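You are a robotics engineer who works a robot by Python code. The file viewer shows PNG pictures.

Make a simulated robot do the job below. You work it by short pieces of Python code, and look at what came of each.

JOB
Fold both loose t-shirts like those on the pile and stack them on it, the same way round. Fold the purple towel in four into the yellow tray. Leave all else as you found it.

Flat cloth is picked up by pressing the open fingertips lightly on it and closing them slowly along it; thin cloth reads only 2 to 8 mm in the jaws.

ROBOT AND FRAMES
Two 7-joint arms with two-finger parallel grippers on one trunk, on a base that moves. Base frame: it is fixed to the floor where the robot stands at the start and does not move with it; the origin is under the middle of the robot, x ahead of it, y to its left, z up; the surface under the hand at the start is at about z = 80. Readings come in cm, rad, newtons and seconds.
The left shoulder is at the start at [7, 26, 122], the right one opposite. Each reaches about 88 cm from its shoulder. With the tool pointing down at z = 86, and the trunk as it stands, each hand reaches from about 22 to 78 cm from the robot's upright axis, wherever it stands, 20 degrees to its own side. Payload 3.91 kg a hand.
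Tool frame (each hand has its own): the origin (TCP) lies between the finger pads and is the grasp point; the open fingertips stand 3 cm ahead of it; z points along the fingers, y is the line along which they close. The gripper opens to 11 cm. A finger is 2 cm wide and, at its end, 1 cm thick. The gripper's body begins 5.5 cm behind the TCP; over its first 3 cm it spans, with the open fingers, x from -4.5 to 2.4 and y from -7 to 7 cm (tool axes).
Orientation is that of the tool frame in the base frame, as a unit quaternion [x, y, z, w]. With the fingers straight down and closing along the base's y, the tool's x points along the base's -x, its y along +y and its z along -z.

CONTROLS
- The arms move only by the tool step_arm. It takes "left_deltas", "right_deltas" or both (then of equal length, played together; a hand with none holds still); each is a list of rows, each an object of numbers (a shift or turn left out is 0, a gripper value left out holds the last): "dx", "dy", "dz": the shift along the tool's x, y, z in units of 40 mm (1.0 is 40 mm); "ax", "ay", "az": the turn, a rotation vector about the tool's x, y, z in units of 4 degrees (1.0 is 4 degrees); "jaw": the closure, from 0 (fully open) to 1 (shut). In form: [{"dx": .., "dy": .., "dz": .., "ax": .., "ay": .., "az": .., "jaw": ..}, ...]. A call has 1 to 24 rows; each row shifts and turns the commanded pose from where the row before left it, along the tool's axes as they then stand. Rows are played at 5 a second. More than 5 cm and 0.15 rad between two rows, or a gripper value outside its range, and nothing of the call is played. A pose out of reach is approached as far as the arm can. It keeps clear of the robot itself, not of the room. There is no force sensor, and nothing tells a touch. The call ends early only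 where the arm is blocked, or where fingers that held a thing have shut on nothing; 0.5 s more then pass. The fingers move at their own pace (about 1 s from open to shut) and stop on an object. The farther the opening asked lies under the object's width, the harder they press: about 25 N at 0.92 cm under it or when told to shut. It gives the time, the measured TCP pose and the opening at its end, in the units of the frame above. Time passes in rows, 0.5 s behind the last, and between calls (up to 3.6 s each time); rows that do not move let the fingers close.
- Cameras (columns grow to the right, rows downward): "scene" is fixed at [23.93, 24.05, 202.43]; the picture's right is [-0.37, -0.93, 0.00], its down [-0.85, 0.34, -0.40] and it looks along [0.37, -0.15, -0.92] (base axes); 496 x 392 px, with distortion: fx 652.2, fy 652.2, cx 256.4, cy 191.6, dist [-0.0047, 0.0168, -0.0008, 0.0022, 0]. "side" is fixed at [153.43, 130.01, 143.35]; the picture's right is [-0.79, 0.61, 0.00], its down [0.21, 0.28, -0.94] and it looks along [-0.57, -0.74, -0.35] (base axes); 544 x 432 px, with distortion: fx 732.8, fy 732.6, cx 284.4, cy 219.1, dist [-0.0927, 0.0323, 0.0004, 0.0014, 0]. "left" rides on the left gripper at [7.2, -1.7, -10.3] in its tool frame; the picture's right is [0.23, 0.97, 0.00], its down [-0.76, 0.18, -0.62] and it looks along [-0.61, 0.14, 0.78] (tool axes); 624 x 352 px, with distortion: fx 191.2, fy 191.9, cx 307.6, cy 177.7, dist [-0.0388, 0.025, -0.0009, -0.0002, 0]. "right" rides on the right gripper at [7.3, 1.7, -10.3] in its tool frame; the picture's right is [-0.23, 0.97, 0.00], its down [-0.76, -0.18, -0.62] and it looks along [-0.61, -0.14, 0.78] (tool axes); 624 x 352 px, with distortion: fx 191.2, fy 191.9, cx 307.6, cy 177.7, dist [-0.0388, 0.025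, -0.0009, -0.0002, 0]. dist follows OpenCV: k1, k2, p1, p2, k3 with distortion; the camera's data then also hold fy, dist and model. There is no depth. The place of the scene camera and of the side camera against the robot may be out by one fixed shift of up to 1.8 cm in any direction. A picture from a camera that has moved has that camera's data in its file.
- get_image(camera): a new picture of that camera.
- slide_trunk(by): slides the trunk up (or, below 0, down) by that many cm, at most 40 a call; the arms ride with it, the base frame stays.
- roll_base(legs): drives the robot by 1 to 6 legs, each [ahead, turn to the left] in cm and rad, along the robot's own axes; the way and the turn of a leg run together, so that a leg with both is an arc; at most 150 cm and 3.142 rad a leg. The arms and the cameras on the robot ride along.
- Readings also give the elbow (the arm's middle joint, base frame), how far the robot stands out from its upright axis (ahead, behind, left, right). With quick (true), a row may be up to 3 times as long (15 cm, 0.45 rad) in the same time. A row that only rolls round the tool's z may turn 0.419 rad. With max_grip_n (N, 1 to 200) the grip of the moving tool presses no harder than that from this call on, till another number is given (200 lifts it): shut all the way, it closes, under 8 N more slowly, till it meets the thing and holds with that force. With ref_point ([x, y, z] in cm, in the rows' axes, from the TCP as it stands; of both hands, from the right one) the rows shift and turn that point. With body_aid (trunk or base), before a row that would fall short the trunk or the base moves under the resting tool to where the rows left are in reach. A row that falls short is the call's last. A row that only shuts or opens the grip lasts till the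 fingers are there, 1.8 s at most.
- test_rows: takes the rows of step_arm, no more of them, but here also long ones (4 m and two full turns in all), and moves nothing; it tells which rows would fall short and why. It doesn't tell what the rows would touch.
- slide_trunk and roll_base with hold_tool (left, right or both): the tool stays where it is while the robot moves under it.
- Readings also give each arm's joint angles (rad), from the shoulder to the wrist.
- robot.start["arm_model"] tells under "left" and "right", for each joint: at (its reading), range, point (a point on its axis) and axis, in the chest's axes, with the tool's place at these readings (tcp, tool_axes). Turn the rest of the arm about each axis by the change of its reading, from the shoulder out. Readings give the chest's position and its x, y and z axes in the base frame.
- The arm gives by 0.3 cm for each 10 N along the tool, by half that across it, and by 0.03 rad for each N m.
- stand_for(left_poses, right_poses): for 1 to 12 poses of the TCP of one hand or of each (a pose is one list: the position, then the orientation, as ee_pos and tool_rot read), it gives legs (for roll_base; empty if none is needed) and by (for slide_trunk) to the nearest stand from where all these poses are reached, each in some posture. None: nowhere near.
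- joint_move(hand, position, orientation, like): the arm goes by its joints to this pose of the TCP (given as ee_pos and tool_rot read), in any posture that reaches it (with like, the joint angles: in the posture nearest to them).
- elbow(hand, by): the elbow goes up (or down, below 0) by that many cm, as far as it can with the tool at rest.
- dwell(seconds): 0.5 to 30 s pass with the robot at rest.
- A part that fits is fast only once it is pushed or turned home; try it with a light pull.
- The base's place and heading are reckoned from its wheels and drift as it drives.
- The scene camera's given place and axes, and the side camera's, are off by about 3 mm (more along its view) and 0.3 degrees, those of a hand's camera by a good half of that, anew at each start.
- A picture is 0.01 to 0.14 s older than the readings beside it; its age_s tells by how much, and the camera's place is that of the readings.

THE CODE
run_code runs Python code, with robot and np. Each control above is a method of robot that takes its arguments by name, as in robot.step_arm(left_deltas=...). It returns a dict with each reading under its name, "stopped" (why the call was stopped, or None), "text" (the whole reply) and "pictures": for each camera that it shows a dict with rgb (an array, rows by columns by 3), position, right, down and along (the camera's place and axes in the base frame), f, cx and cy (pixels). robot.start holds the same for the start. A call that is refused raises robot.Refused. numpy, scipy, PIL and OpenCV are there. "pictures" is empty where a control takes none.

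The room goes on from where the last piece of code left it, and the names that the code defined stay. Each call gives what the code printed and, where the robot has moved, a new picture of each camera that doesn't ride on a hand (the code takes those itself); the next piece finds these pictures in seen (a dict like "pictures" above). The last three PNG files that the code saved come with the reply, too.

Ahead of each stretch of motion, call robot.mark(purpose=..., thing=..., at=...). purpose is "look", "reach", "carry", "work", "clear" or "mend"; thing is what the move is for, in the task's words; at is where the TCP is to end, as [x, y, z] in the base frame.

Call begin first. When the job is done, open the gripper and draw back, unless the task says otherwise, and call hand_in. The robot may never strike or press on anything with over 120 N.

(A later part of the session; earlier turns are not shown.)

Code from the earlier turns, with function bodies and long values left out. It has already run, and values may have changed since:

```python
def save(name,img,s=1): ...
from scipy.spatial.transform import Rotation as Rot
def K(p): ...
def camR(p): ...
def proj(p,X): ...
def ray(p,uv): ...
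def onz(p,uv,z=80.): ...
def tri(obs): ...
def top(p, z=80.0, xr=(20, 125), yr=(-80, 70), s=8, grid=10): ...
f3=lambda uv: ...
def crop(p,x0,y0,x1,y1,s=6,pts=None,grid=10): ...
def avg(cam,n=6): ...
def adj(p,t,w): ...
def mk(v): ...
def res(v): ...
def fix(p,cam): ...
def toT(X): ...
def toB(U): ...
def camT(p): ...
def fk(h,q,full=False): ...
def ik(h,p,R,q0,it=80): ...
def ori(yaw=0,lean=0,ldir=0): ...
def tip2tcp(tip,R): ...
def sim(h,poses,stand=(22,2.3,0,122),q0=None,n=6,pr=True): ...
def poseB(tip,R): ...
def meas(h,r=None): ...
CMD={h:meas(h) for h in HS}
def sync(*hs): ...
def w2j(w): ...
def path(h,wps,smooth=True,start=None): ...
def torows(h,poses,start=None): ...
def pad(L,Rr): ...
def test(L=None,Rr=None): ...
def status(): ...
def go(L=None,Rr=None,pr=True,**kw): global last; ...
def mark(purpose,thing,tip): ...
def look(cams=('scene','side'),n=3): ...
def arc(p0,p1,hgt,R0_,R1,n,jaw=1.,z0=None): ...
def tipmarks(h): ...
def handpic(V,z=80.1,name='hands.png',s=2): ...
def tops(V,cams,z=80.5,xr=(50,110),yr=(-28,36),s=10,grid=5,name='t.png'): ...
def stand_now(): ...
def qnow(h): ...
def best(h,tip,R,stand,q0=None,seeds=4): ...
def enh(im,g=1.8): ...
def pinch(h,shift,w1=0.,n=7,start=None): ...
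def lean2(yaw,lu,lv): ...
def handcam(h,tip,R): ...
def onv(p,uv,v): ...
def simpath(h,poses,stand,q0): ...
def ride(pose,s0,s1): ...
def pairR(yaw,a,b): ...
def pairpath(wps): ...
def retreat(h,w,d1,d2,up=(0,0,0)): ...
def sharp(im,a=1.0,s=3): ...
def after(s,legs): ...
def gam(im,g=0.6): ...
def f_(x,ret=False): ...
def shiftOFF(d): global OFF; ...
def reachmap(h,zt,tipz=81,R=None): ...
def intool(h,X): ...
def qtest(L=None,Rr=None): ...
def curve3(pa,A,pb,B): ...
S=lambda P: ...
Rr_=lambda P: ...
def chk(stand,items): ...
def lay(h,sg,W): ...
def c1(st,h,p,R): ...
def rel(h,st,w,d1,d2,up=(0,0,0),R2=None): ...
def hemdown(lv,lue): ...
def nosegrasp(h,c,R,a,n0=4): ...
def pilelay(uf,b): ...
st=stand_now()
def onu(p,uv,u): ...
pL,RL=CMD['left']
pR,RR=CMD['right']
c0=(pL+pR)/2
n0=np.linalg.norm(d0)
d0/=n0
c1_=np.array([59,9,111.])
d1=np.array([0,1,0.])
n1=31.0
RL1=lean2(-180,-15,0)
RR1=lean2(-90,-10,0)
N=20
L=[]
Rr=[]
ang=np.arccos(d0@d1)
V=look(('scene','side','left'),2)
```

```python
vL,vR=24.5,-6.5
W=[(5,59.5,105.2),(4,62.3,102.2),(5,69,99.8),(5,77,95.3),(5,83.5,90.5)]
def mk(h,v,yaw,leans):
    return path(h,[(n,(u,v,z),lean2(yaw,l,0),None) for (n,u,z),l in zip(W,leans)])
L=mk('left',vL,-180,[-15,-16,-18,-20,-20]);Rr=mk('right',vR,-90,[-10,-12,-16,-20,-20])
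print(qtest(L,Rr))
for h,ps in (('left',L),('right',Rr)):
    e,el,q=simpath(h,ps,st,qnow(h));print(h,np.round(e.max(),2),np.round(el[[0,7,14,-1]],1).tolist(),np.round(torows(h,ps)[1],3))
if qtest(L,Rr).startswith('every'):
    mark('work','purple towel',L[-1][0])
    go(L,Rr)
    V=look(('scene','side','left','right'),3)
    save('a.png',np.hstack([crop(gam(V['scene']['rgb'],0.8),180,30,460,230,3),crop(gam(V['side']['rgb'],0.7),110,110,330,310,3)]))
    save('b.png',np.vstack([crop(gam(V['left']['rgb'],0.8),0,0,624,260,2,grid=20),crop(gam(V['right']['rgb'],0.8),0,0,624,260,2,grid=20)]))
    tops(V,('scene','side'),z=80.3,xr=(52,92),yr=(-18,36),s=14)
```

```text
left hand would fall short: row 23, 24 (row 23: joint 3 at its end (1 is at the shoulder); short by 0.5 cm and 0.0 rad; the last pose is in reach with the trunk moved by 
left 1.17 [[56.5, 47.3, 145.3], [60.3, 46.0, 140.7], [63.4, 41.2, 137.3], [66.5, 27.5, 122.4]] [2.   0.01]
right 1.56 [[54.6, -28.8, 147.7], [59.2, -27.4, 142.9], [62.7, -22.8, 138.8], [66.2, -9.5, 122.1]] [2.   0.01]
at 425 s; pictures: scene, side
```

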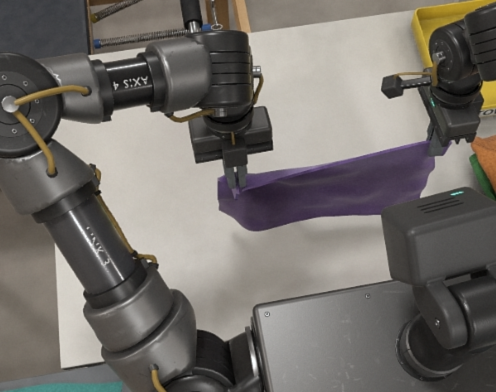

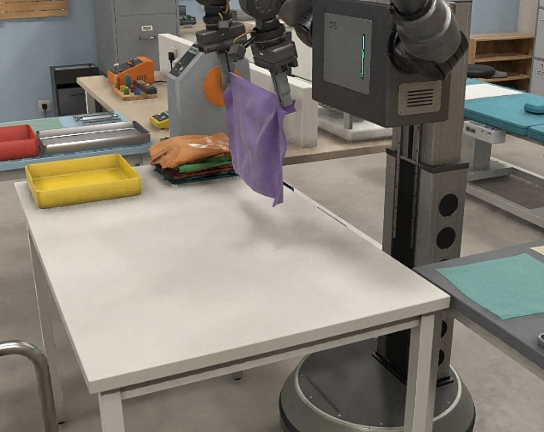

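```python
W=[(5,58.5,105.2),(4,61.0,102.2),(5,67.5,99.8),(5,75.5,95.3),(5,81.5,91)]
L=mk('left',vL,-180,[-15,-15,-15,-14,-12]);Rr=mk('right',vR,-90,[-10,-12,-14,-14,-12])
t=qtest(L,Rr);print(t)
for h,ps in (('left',L),('right',Rr)):
    e,el,q=simpath(h,ps,st,qnow(h));print(h,np.round(e.max(),2),np.round(el[[0,7,14,-1]],1).tolist(),np.round(torows(h,ps)[1],3))
if t.startswith('every'):
    mark('work','purple towel',L[-1][0])
    go(L,Rr)
    V=look(('scene','side','left','right'),3)
    save('a.png',np.hstack([crop(gam(V['scene']['rgb'],0.8),180,30,460,230,3),crop(gam(V['side']['rgb'],0.7),110,110,330,310,3)]))
    save('b.png',np.vstack([crop(gam(V['left']['rgb'],0.8),0,0,624,260,2,grid=20),crop(gam(V['right']['rgb'],0.8),0,0,624,260,2,grid=20)]))
    tops(V,('scene','side'),z=80.3,xr=(52,92),yr=(-18,36),s=14)
```

```text
every row is in reach
left 0.0 [[56.4, 47.3, 145.3], [60.1, 46.4, 140.8], [62.8, 42.9, 137.8], [66.3, 35.0, 130.0]] [1.94 0.01]
right 0.0 [[54.6, -28.9, 147.7], [59.0, -27.6, 143.1], [62.2, -24.2, 139.3], [66.1, -16.6, 130.7]] [1.95 0.01]
left tip [81.43 24.54 91.07] cmd [81.5 24.5 91. ] rot err 0.2 w 0.42 q [ 1.79  0.09 -2.26  1.11 -1.17  0.67 -0.56] elbow [ 67.39  34.39 128.3 ]
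right tip [81.48 -6.47 90.99] cmd [81.5 -6.5 91. ] rot err 0.3 w 0.32 q [ 1.8   0.07 -2.29  1.1  -1.14  0.68 -2.11] elbow [ 67.26 -18.92 128.5 ]
at 430 s; pictures: scene, side, a.png, b.png, t.png
```

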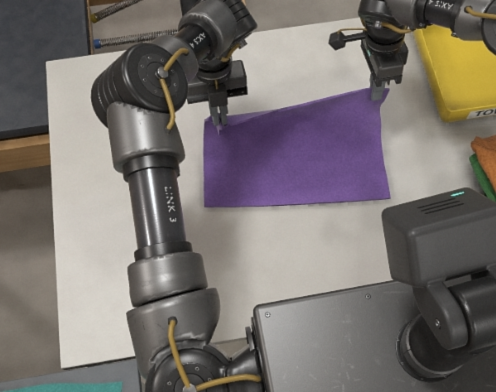

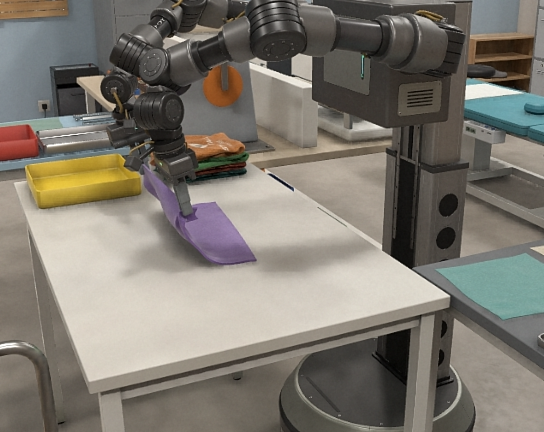

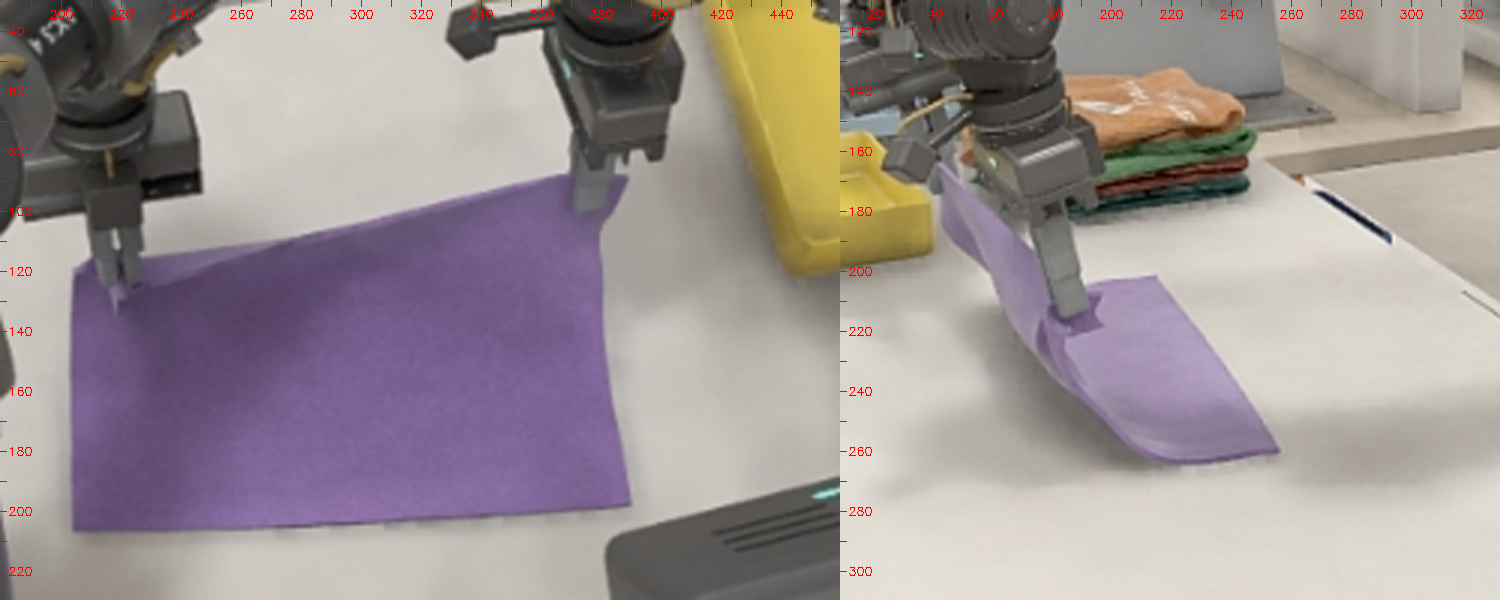

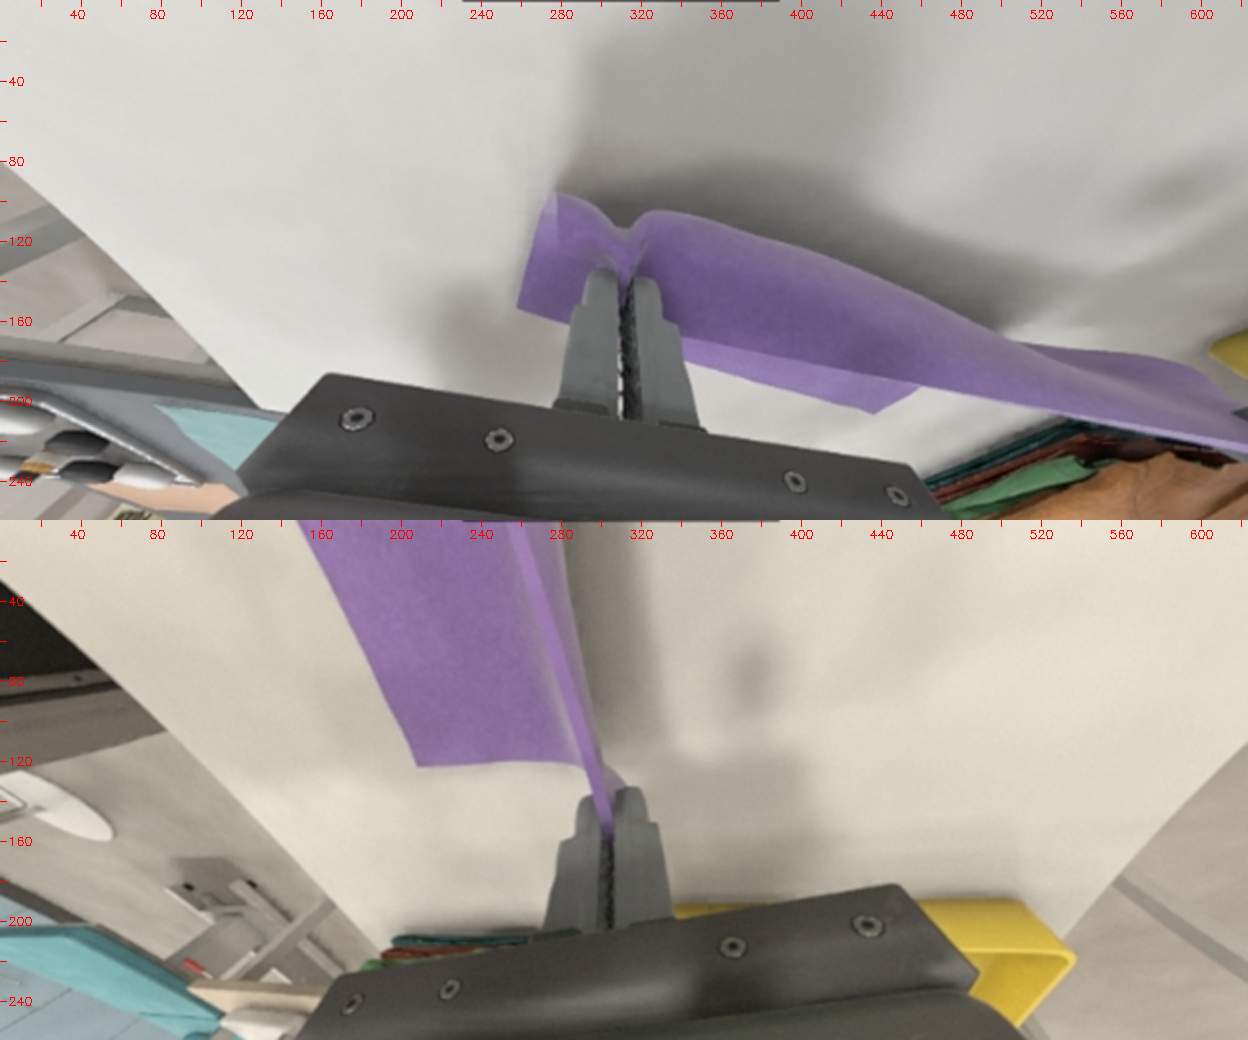

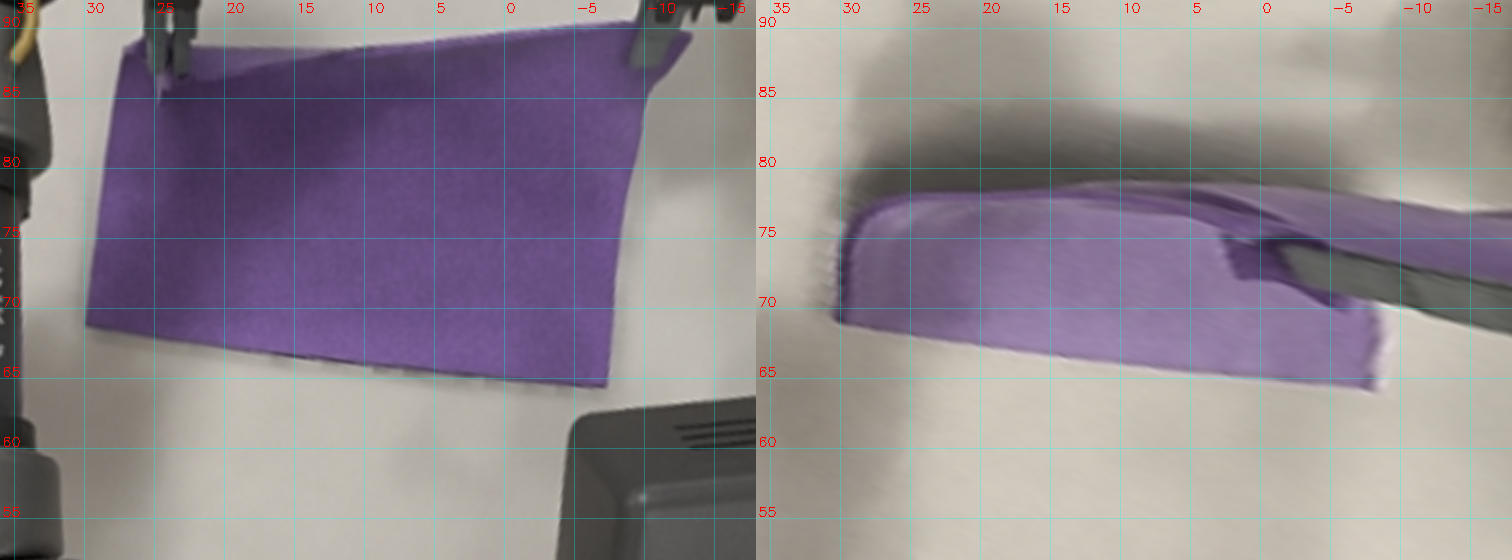

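```python
Bc=onz(V['scene'],(203.5,206.3),80.3);Dc=onz(V['scene'],(389.5,198),80.3);Bc=np.ravel(Bc);Dc=np.ravel(Dc)
eL=(Bc-Dc);Ln=np.linalg.norm(eL);eL/=Ln;eS=np.array([eL[1],-eL[0],0]);hd=np.degrees(np.arctan2(eS[1],eS[0]));print(Bc,Dc,Ln,hd)
def TW(a,s,z): return np.array([*(Dc+eL*a+eS*s)[:2],z])
def RW(yaw,ls,ll,k=1.):
    d=eS*ls+eL*ll;return lean2(yaw+hd*k,d[0],d[1])
L=path('left',[(5,(77.8,24.6,90.2),RW(-180,-7,5,0.4),None),(5,TW(32.7,5.4,87.8),RW(-180,-2,14,0.85),None),(5,TW(32.7,2.6,84.2),RW(-180,0,22),None)])
Rr=path('right',[(5,(76.2,-6.35,90.4),RW(-90,9,0,0.4),None),(5,TW(1.8,6.0,87.8),RW(-90,30,0,0.85),None),(5,TW(1.8,2.9,84.2),RW(-90,45,0),None)])
print([round(np.linalg.norm(a[0]-b[0]),1) for a,b in zip(L,Rr)])
t=qtest(L,Rr);print(t)
for h,ps in (('left',L),('right',Rr)):
    e,el,q=simpath(h,ps,st,qnow(h));print(h,np.round(e.max(),2),np.round(el[[0,7,-1]],1).tolist(),np.round(torows(h,ps)[1],3))
if t.startswith('every'):
    mark('work','purple towel',L[-1][0])
    go(L,Rr)
    V=look(('scene','side','left','right'),3)
    save('a.png',np.hstack([crop(gam(V['scene']['rgb'],0.8),180,90,420,240,4),crop(gam(V['side']['rgb'],0.7),150,160,300,310,4)]))
    save('b.png',np.vstack([crop(gam(V['left']['rgb'],0.8),0,0,624,260,2,grid=20),crop(gam(V['right']['rgb'],0.8),0,0,624,260,2,grid=20)]))
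    tops(V,('scene','side'),z=80.3,xr=(56,86),yr=(-18,36),s=14)
```

```text
[68.83 30.01 80.3 ] [64.38 -7.19 80.3 ] 37.466805266474935 -6.826744774312015
[np.float64(31.0), np.float64(31.0), np.float64(31.0), np.float64(31.0), np.float64(31.0), np.float64(31.0), np.float64(31.0), np.float64(31.0), np.float64(30.9), np.float64(30.9), np.float64(30.9), np.float64(30.9), np.float64(30.9), np.float64(30.9), np.float64(30.9)]
right hand would fall short: row 15 (row 15: joint 3, 5 at its end (1 is at the shoulder); short by 0.7 cm and 0.052 rad; the last pose is in reach with the trunk moved b
left 0.0 [[66.6, 36.0, 128.7], [66.3, 37.2, 129.7], [66.9, 32.1, 126.4]] [1.15 0.04]
right 1.35 [[66.3, -20.1, 129.2], [65.6, -24.0, 129.8], [65.1, -5.4, 123.6]] [1.57 0.07]
at 430 s; pictures: scene, side
```

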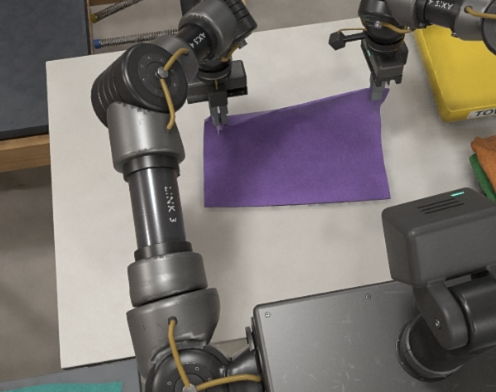

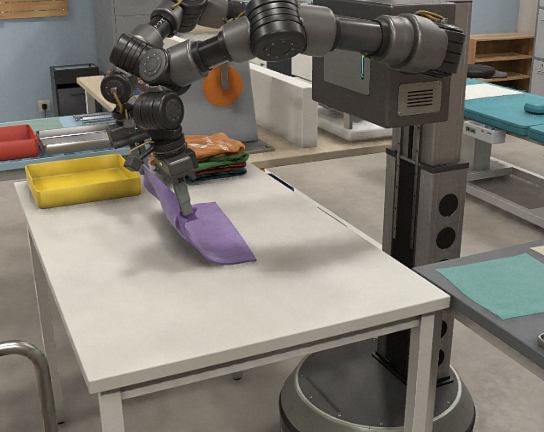

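```python
for ls in (30,35,38,42,45):
    row=[]
    for ll in (0,6,12):
        R=RW(-90,ls,ll);p=TW(1.8,2.2,81.4)
        row.append((c1(st,'right',p,R),c1(st,'right',p-R[:,2]*3.5+[0,0,0.3],R)))
    print(ls,row)
```

```text
30 [(0.0, 0.0), (0.0, 0.0), (0.0, 0.0)]
35 [(0.0, 0.0), (0.0, 0.0), (0.0, 0.0)]
38 [(0.0, 0.0), (0.0, 0.0), (0.0, 0.0)]
42 [(0.2, 0.4), (0.4, 0.0), (0.5, 0.0)]
45 [(1.8, 1.3), (1.3, 0.8), (1.5, 0.5)]
at 430 s; pictures: none, as the robot has not moved
```

```python
Rr=path('right',[(5,(76.2,-6.35,90.4),RW(-90,7,0,0.4),None),(5,TW(1.8,6.0,87.8),RW(-90,26,0,0.85),None),(5,TW(1.8,2.9,84.2),RW(-90,38,0),None)])
t=qtest(L,Rr);print(t)
if t.startswith('every'):
    mark('work','purple towel',L[-1][0])
    go(L,Rr)
    V=look(('scene','side','left','right'),3)
    save('a.png',np.hstack([crop(gam(V['scene']['rgb'],0.8),180,90,420,240,4),crop(gam(V['side']['rgb'],0.7),150,160,300,310,4)]))
    save('b.png',np.vstack([crop(gam(V['left']['rgb'],0.8),0,0,624,260,2,grid=20),crop(gam(V['right']['rgb'],0.8),0,0,624,260,2,grid=20)]))
    tops(V,('scene','side'),z=80.3,xr=(56,86),yr=(-18,36),s=14)
```

```text
every row is in reach
left tip [70.76 25.04 84.26] cmd [70.85 24.97 84.2 ] rot err 0.4 w 0.4 q [ 1.73  0.01 -2.24  1.72 -1.27  0.06 -0.03] elbow [ 67.71  30.98 126.3 ]
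right tip [67.4  -5.63 84.27] cmd [67.47 -5.75 84.2 ] rot err 0.3 w 0.32 q [ 1.7  -0.19 -2.47  2.28 -1.39 -0.82 -0.41] elbow [ 66.72  -9.73 124.3 ]
at 434 s; pictures: scene, side, a.png, b.png, t.png
```

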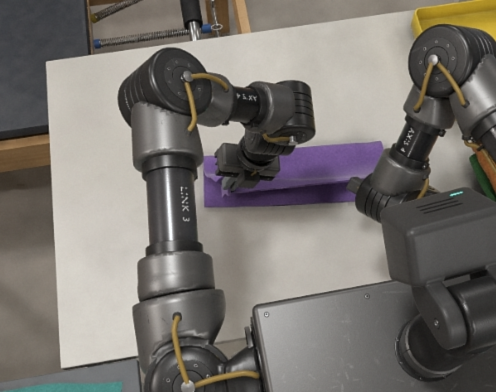

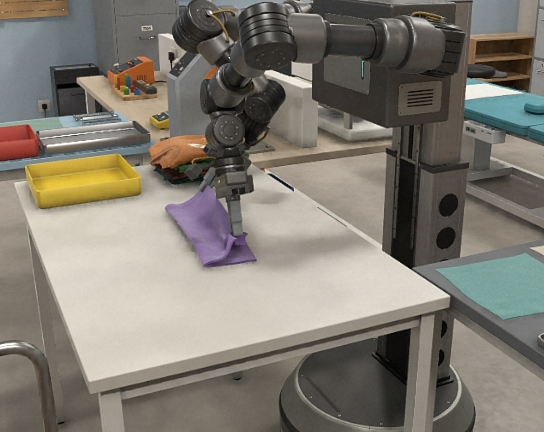

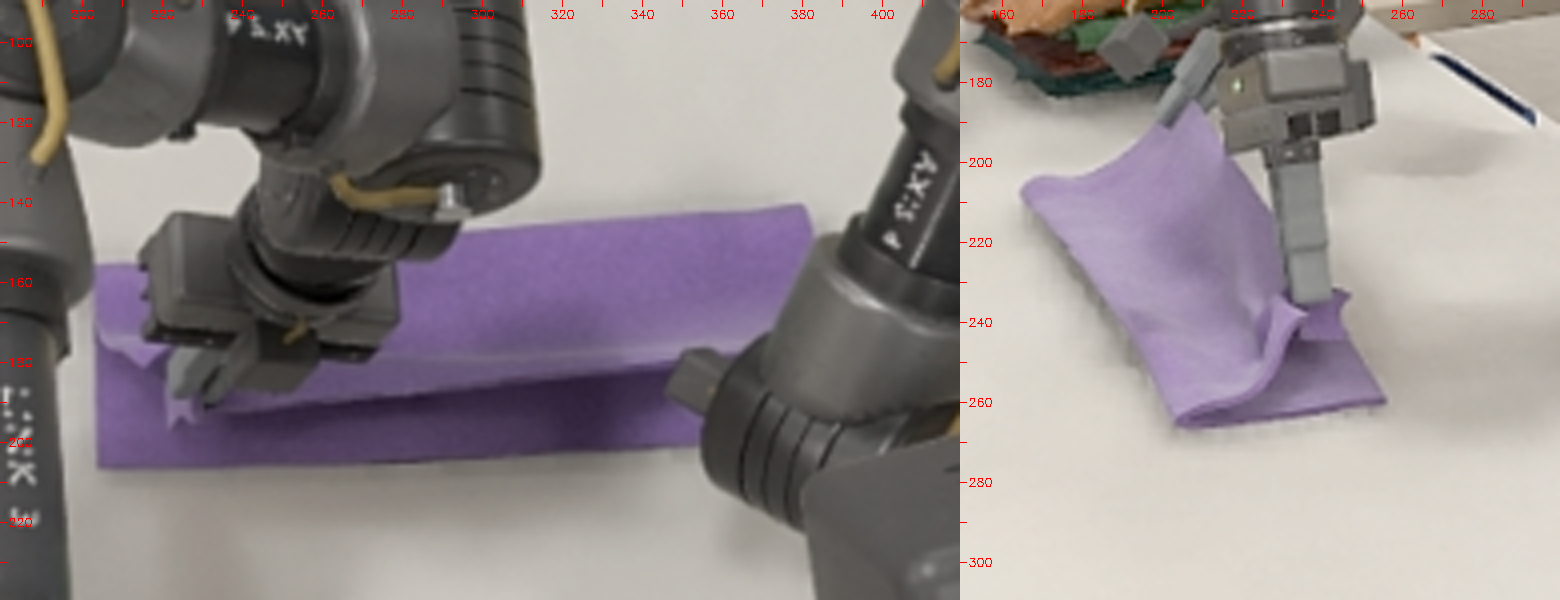

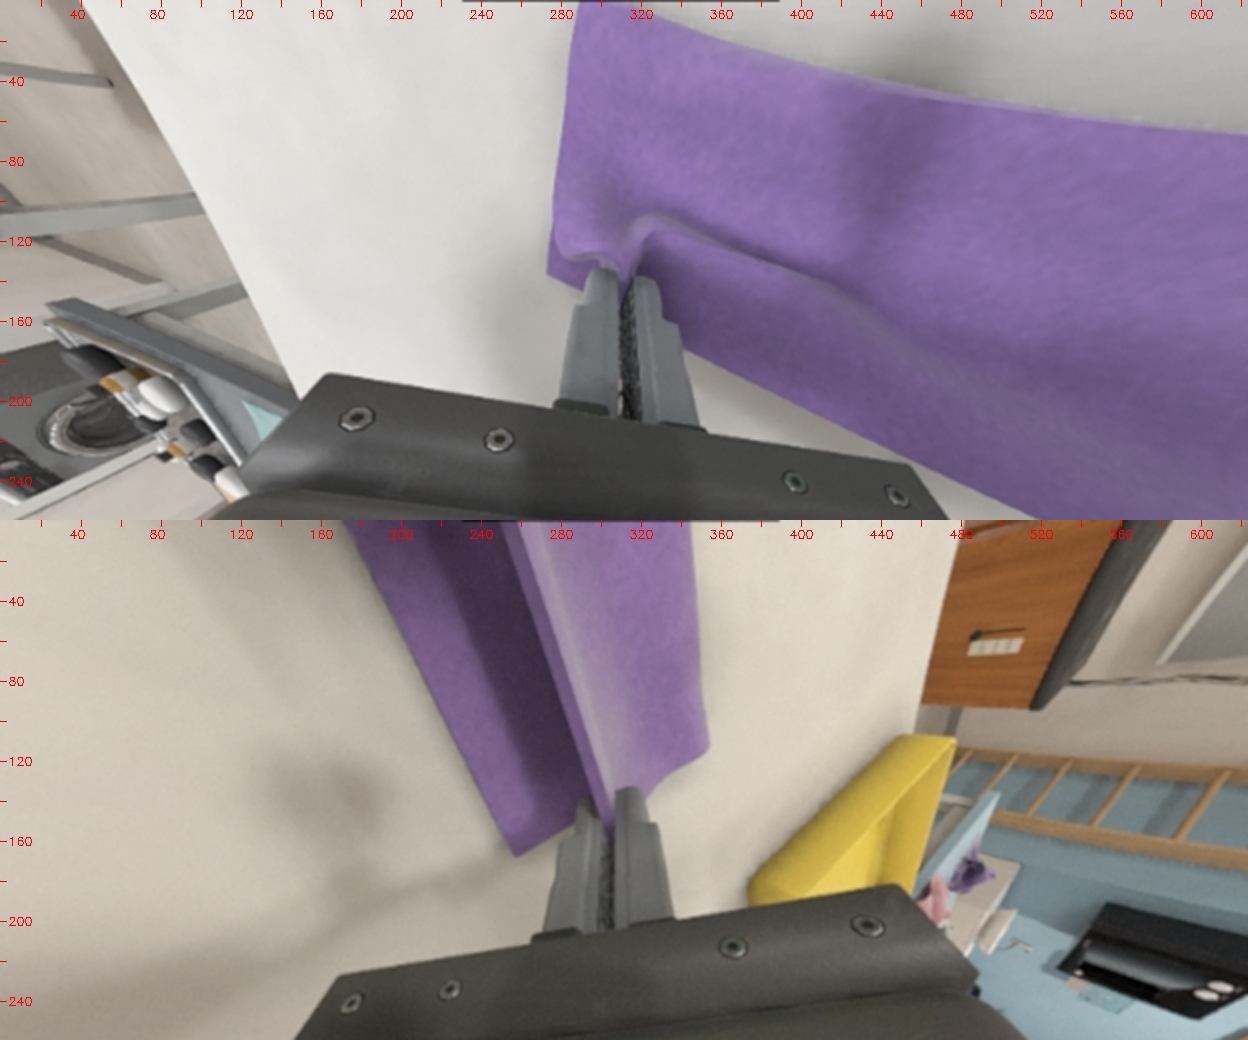

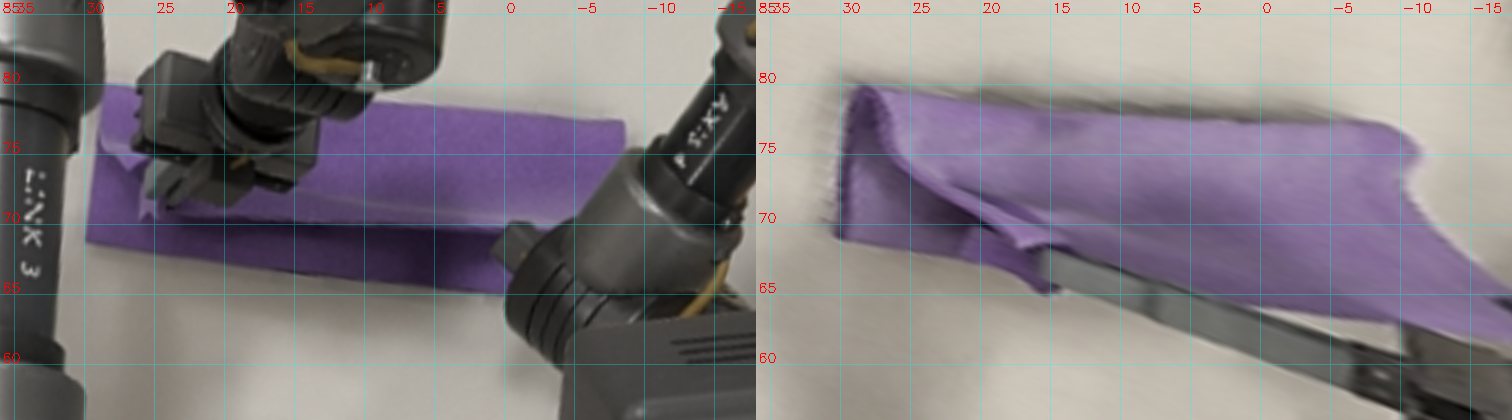

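```python
def sa(p): 
    d=np.ravel(p)-Dc;return np.round([d@eL,d@eS],1)
print('nose L',sa(onz(V['scene'],(204,155.5),81.0)),'nose R',sa(onz(V['scene'],(380,140.5),81.0)))
L=path('left',[(6,TW(32.7,5.6,83.4),RW(-180,4,22),None)])
Rr=path('right',[(6,TW(1.8,2.9,82.8),RW(-90,38,0),None)])
t=qtest(L,Rr);print(t)
if t.startswith('every'):
    mark('work','purple towel',L[-1][0])
    go(L,Rr)
    V=look(('scene','side','left','right'),3)
    save('a.png',np.hstack([crop(gam(V['scene']['rgb'],0.8),180,110,420,230,4),crop(gam(V['side']['rgb'],0.7),180,200,276,280,6)]))
    save('b.png',np.vstack([crop(gam(V['left']['rgb'],0.8),0,0,624,260,2,grid=20),crop(gam(V['right']['rgb'],0.8),0,0,624,260,2,grid=20)]))
    tops(V,('scene','side'),z=80.8,xr=(56,86),yr=(-18,36),s=14)
```

```text
nose L [37.1 11. ] nose R [ 0.5 12.7]
every row is in reach
left tip [73.71 24.62 83.45] cmd [73.82 24.61 83.4 ] rot err 0.1 w 0.4 q [ 1.72 -0.01 -2.26  1.64 -1.25  0.01 -0.07] elbow [ 67.74  30.37 125.5 ]
right tip [67.43 -5.62 82.84] cmd [67.47 -5.75 82.8 ] rot err 0.4 w 0.32 q [ 1.66 -0.19 -2.48  2.24 -1.39 -0.85 -0.43] elbow [ 66.84  -9.81 122.91]
at 435 s; pictures: scene, side, a.png, b.png, t.png
```

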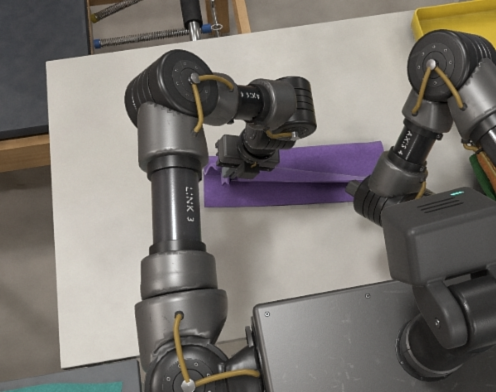

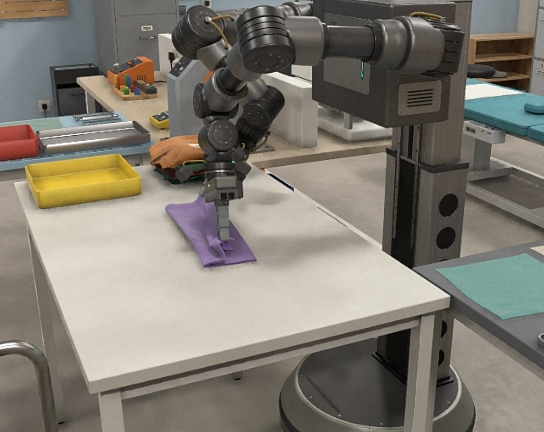

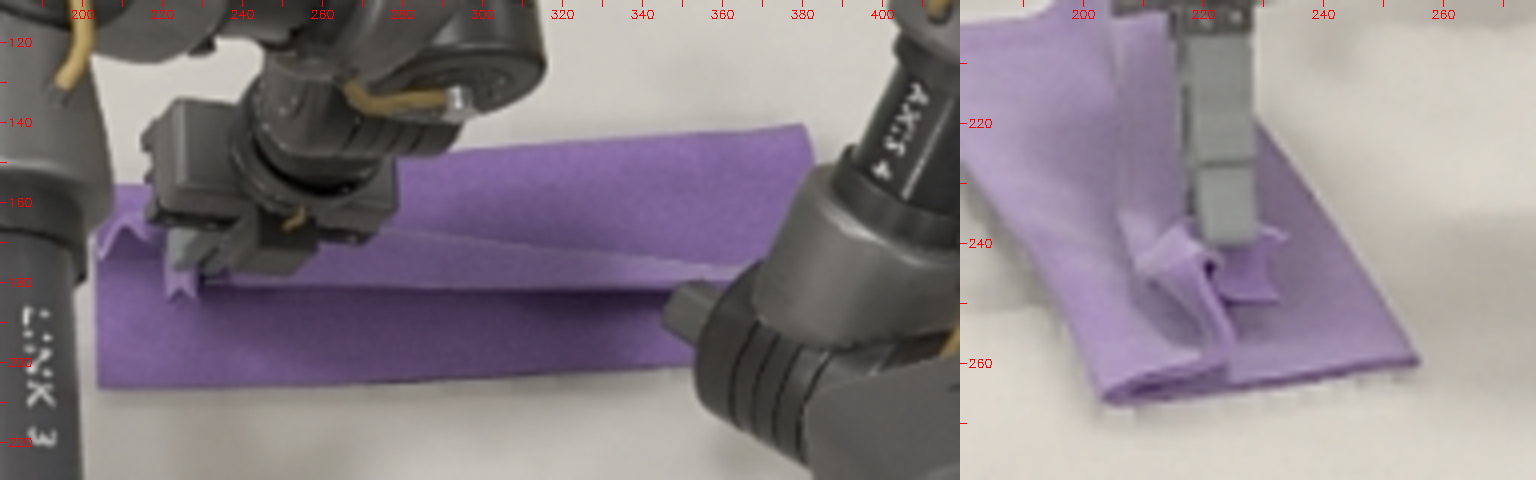

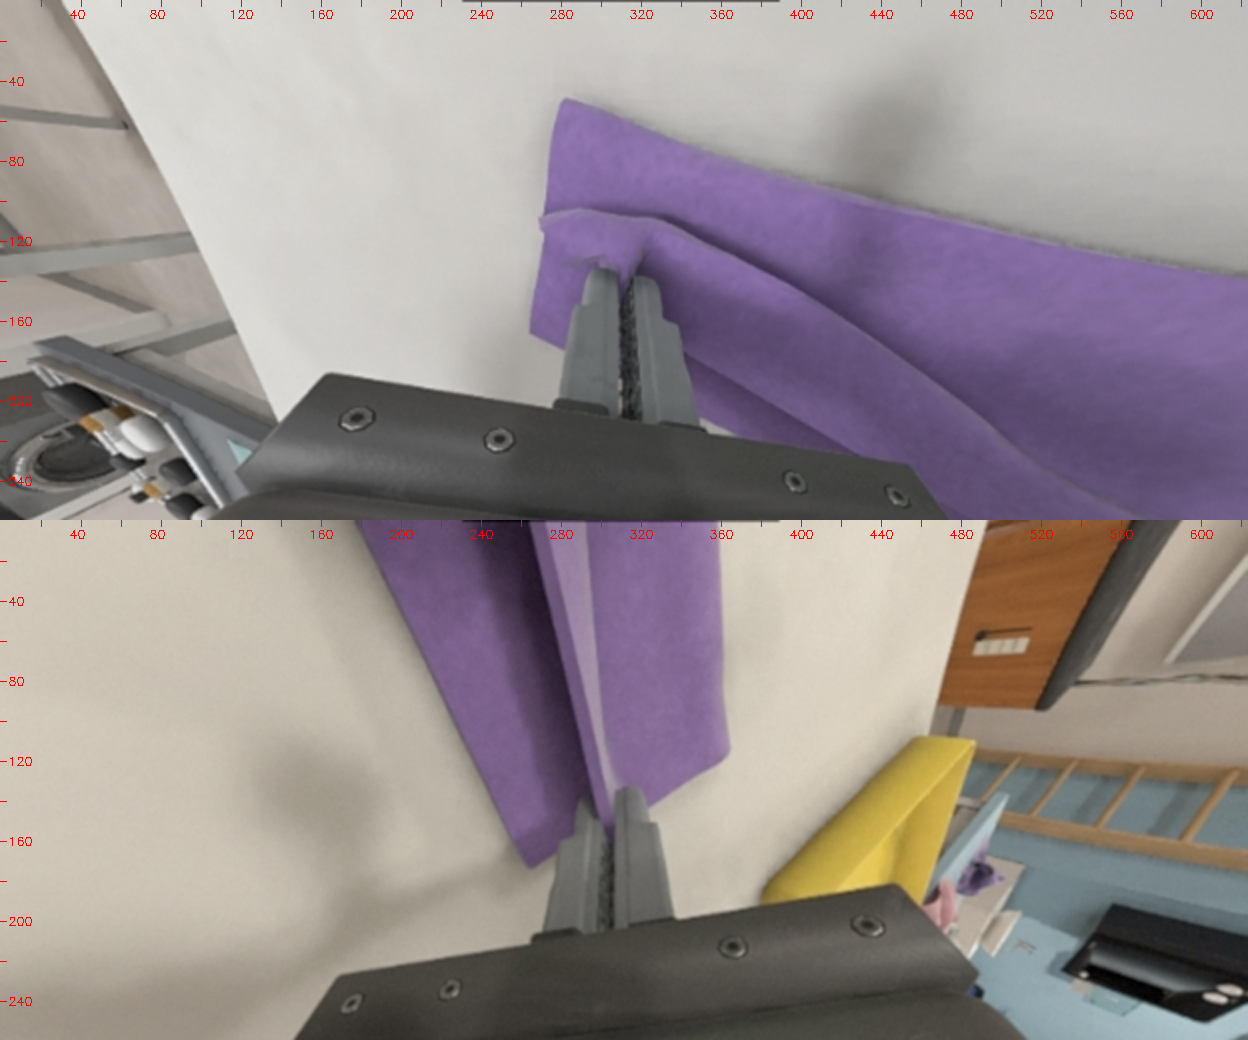

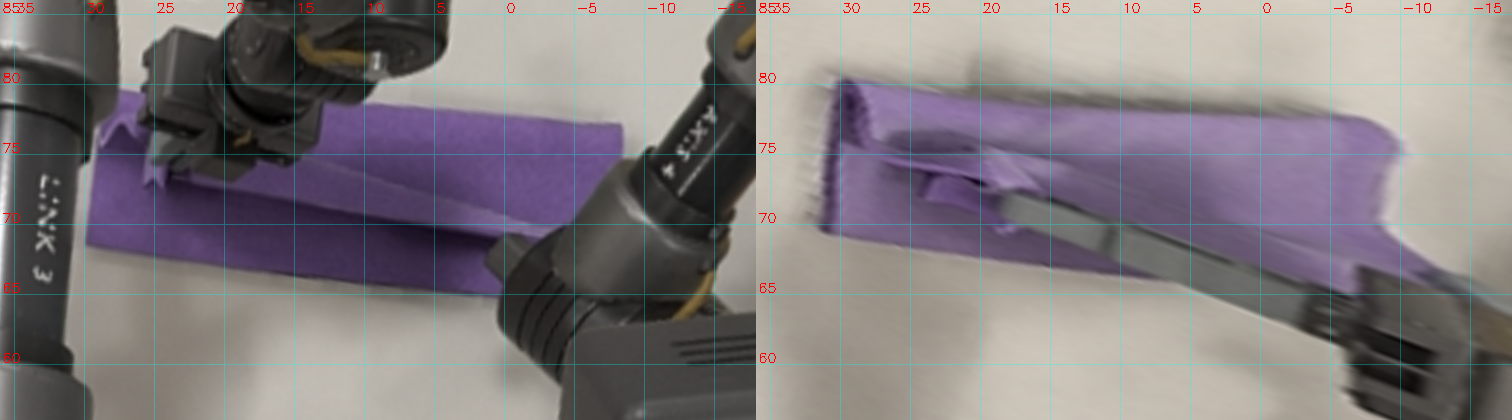

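```python
L=path('left',[(4,TW(32.6,10.2,87.3),RW(-180,-6,14),None),(5,TW(32.3,16.3,87.8),RW(-180,-14,6),None)])
Rr=path('right',[(4,TW(1.8,6.0,86.6),RW(-90,27,0),None),(5,TW(2.0,10.2,88.6),RW(-90,12,0),None)])
print([round(float(np.linalg.norm(a[0]-b[0])),1) for a,b in zip(L,Rr)])
t=qtest(L,Rr);print(t)
for h,ps in (('left',L),('right',Rr)):
    e,el,q=simpath(h,ps,st,qnow(h));print(h,np.round(e.max(),2),np.round(el[[0,-1]],1).tolist(),np.round(torows(h,ps)[1],3))
def shots():
    global V
    V=look(('scene','side','left','right'),3)
    save('a.png',np.hstack([crop(gam(V['scene']['rgb'],0.8),180,100,420,230,4),crop(gam(V['side']['rgb'],0.7),160,176,270,280,5)]))
    save('b.png',np.vstack([crop(gam(V['left']['rgb'],0.8),0,0,624,260,2,grid=20),crop(gam(V['right']['rgb'],0.8),0,0,624,260,2,grid=20)]))
    tops(V,('scene','side'),z=80.6,xr=(56,90),yr=(-18,36),s=14)
if t.startswith('every'):
    mark('mend','purple towel',L[-1][0])
    go(L,Rr);shots()
```

```text
[31.0, 31.1, 31.1, 31.1, 31.1, 31.0, 31.0, 30.9, 30.9]
every row is in reach
left 0.33 [[66.9, 32.6, 126.2], [65.9, 24.9, 121.1]] [1.91 0.06]
right 0.0 [[66.5, -11.6, 124.4], [65.3, -24.8, 130.7]] [1.59 0.05]
left tip [84.14 23.   87.74] cmd [84.4  22.94 87.8 ] rot err 0.7 w 0.4 q [ 1.62 -0.22 -2.58  0.57 -1.29  0.93 -0.92] elbow [ 66.62  23.18 121.1 ]
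right tip [74.71 -6.37 88.58] cmd [74.74 -6.42 88.6 ] rot err 0.3 w 0.32 q [ 1.82  0.29 -2.13  1.9  -1.06 -0.14 -1.46] elbow [ 66.14 -27.04 129.4 ]
at 438 s; pictures: scene, side, a.png, b.png, t.png
```

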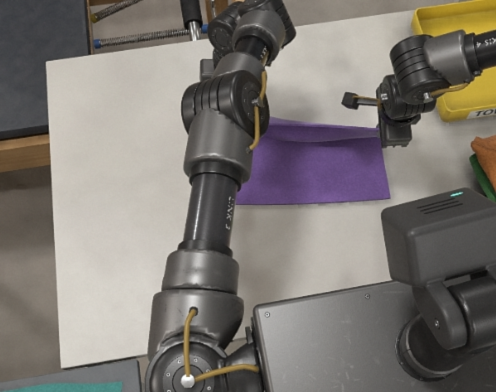

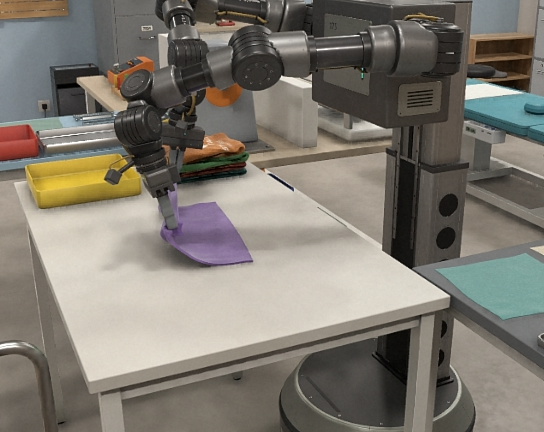

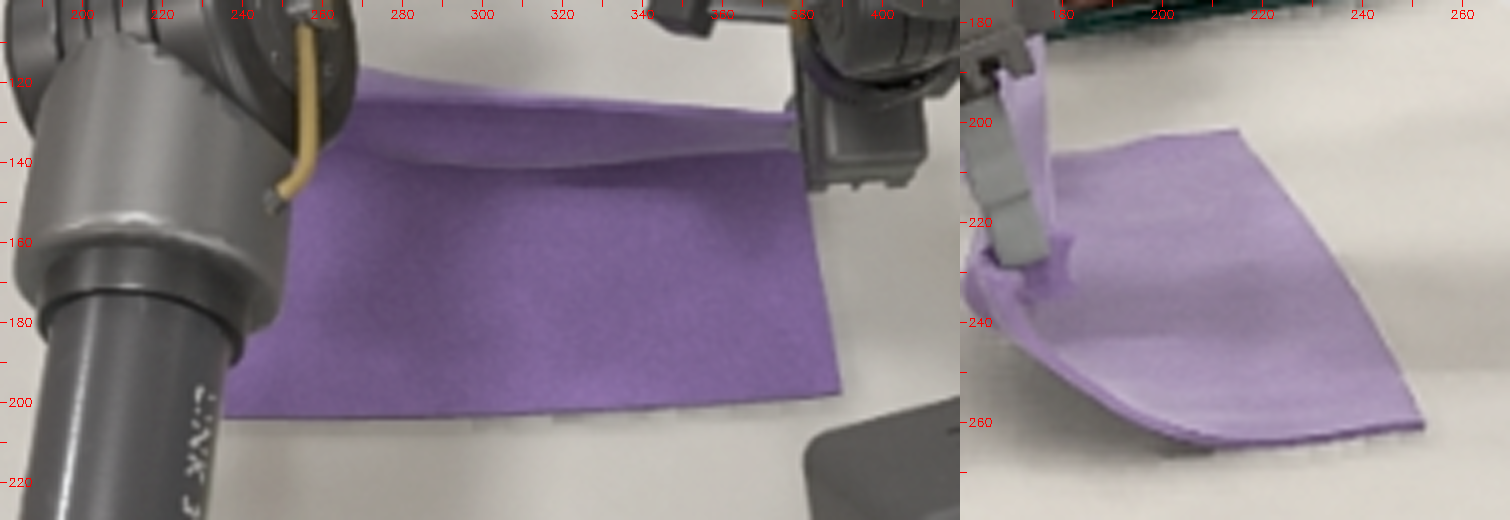

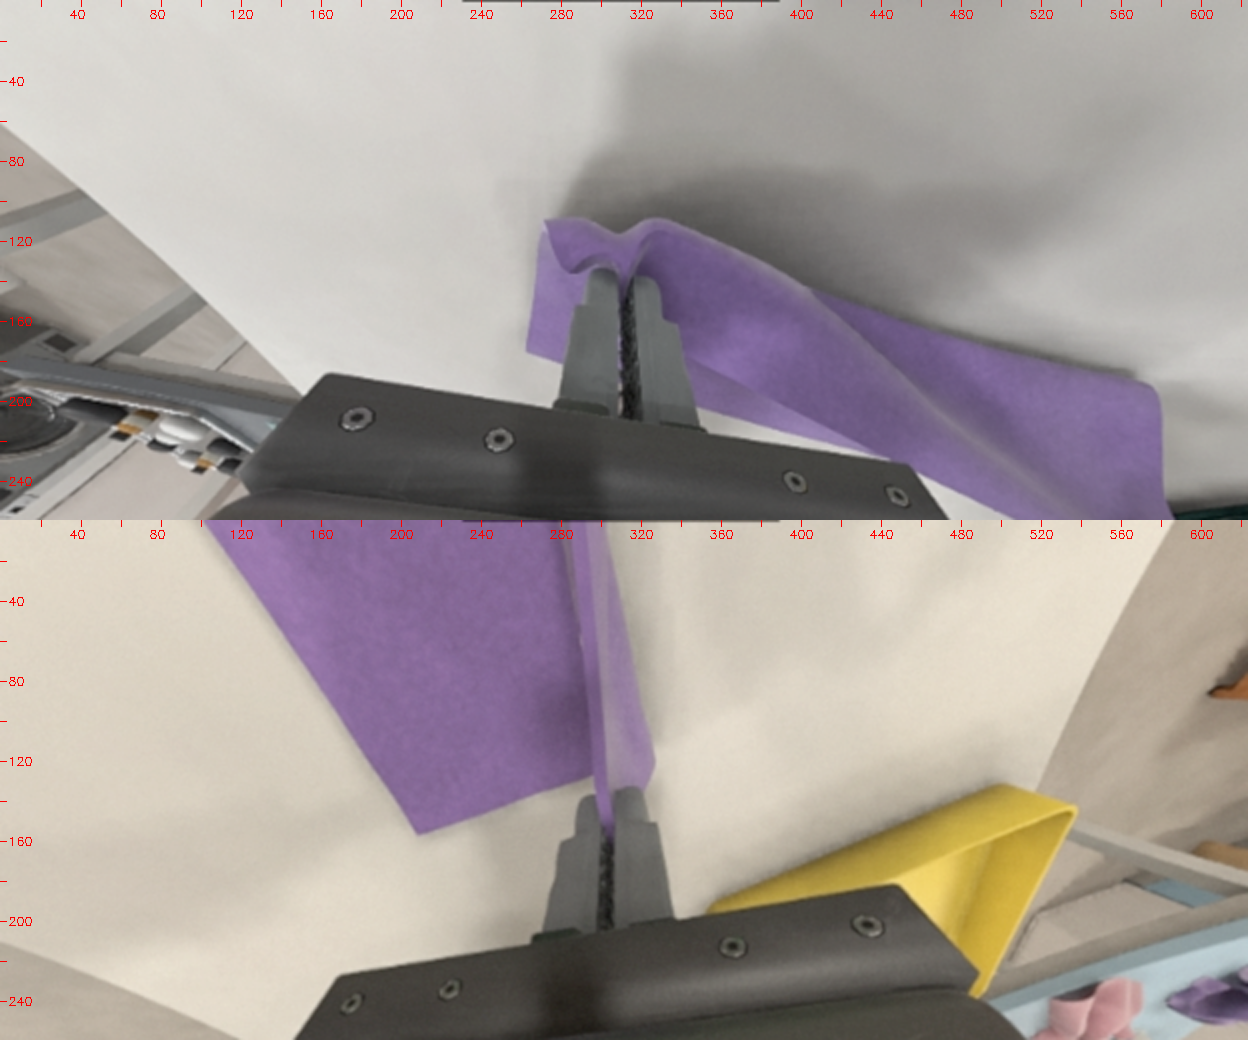

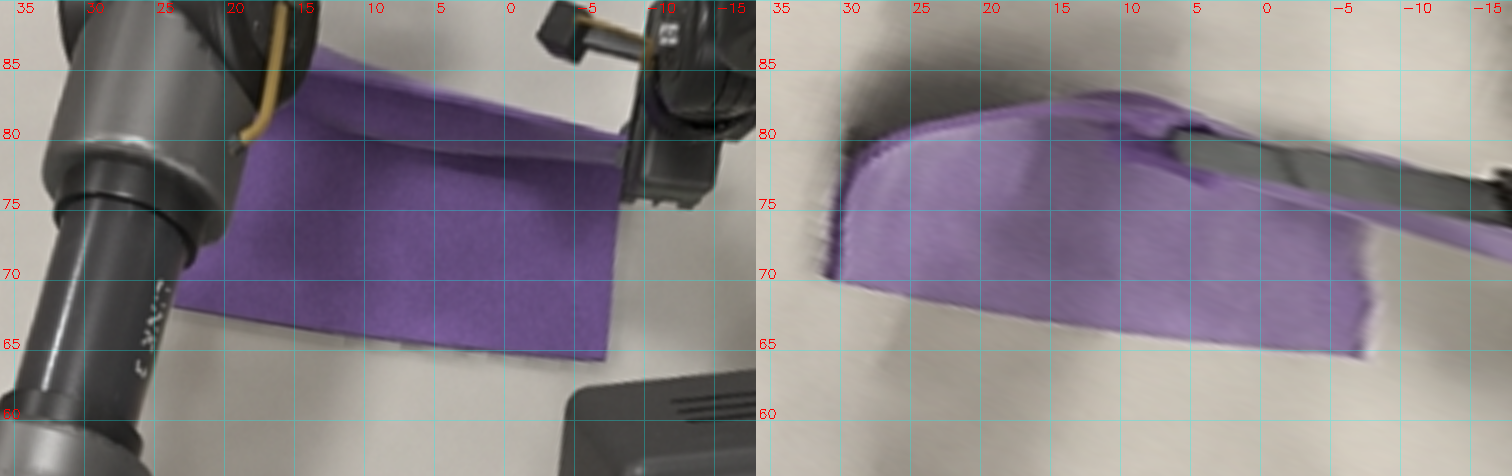

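```python
Bc=Bc+eS*0.75
eL=(Bc-Dc);Ln=np.linalg.norm(eL);eL/=Ln;eS=np.array([eL[1],-eL[0],0]);hd=np.degrees(np.arctan2(eS[1],eS[0]));print(hd,sa(CMD['left'][0]),sa(CMD['right'][0]))
L=path('left',[(4,TW(32.4,13.4,85.4),RW(-180,-3,10),None),(4,TW(32.6,9.2,85.2),RW(-180,4,16),None),(4,TW(32.7,5.4,83.9),RW(-180,8,21),None),(3,TW(32.7,3.2,82.9),RW(-180,8,24),None)])
Rr=path('right',[(4,TW(1.9,8.6,86.9),RW(-90,20,0),None),(4,TW(1.8,6.3,85.6),RW(-90,28,0),None),(4,TW(1.8,4.2,83.9),RW(-90,35,0),None),(3,TW(1.8,3.0,82.7),RW(-90,38,0),None)])
print([round(float(np.linalg.norm(a[0]-b[0])),1) for a,b in zip(L,Rr)])
t=qtest(L,Rr);print(t)
if t.startswith('every'):
    mark('work','purple towel',L[-1][0])
    go(L,Rr);shots()
```

```text
-7.973522461222028 [32.6 15.7] [ 2.2 10.2]
[30.9, 30.9, 30.9, 30.9, 30.9, 30.9, 30.9, 30.9, 30.9, 30.9, 30.9, 30.9, 30.9, 30.9, 30.9]
every row is in reach
left tip [71.88 24.85 82.88] cmd [72.08 24.75 82.9 ] rot err 0.4 w 0.4 q [ 1.7  -0.03 -2.26  1.76 -1.29 -0.12  0.06] elbow [ 67.69  29.65 124.8 ]
right tip [67.53 -5.72 82.65] cmd [67.6  -5.82 82.7 ] rot err 0.2 w 0.32 q [ 1.66 -0.2  -2.49  2.23 -1.4  -0.84 -0.4 ] elbow [ 66.8   -9.61 122.6 ]
at 441 s; pictures: scene, side, a.png, b.png, t.png
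```

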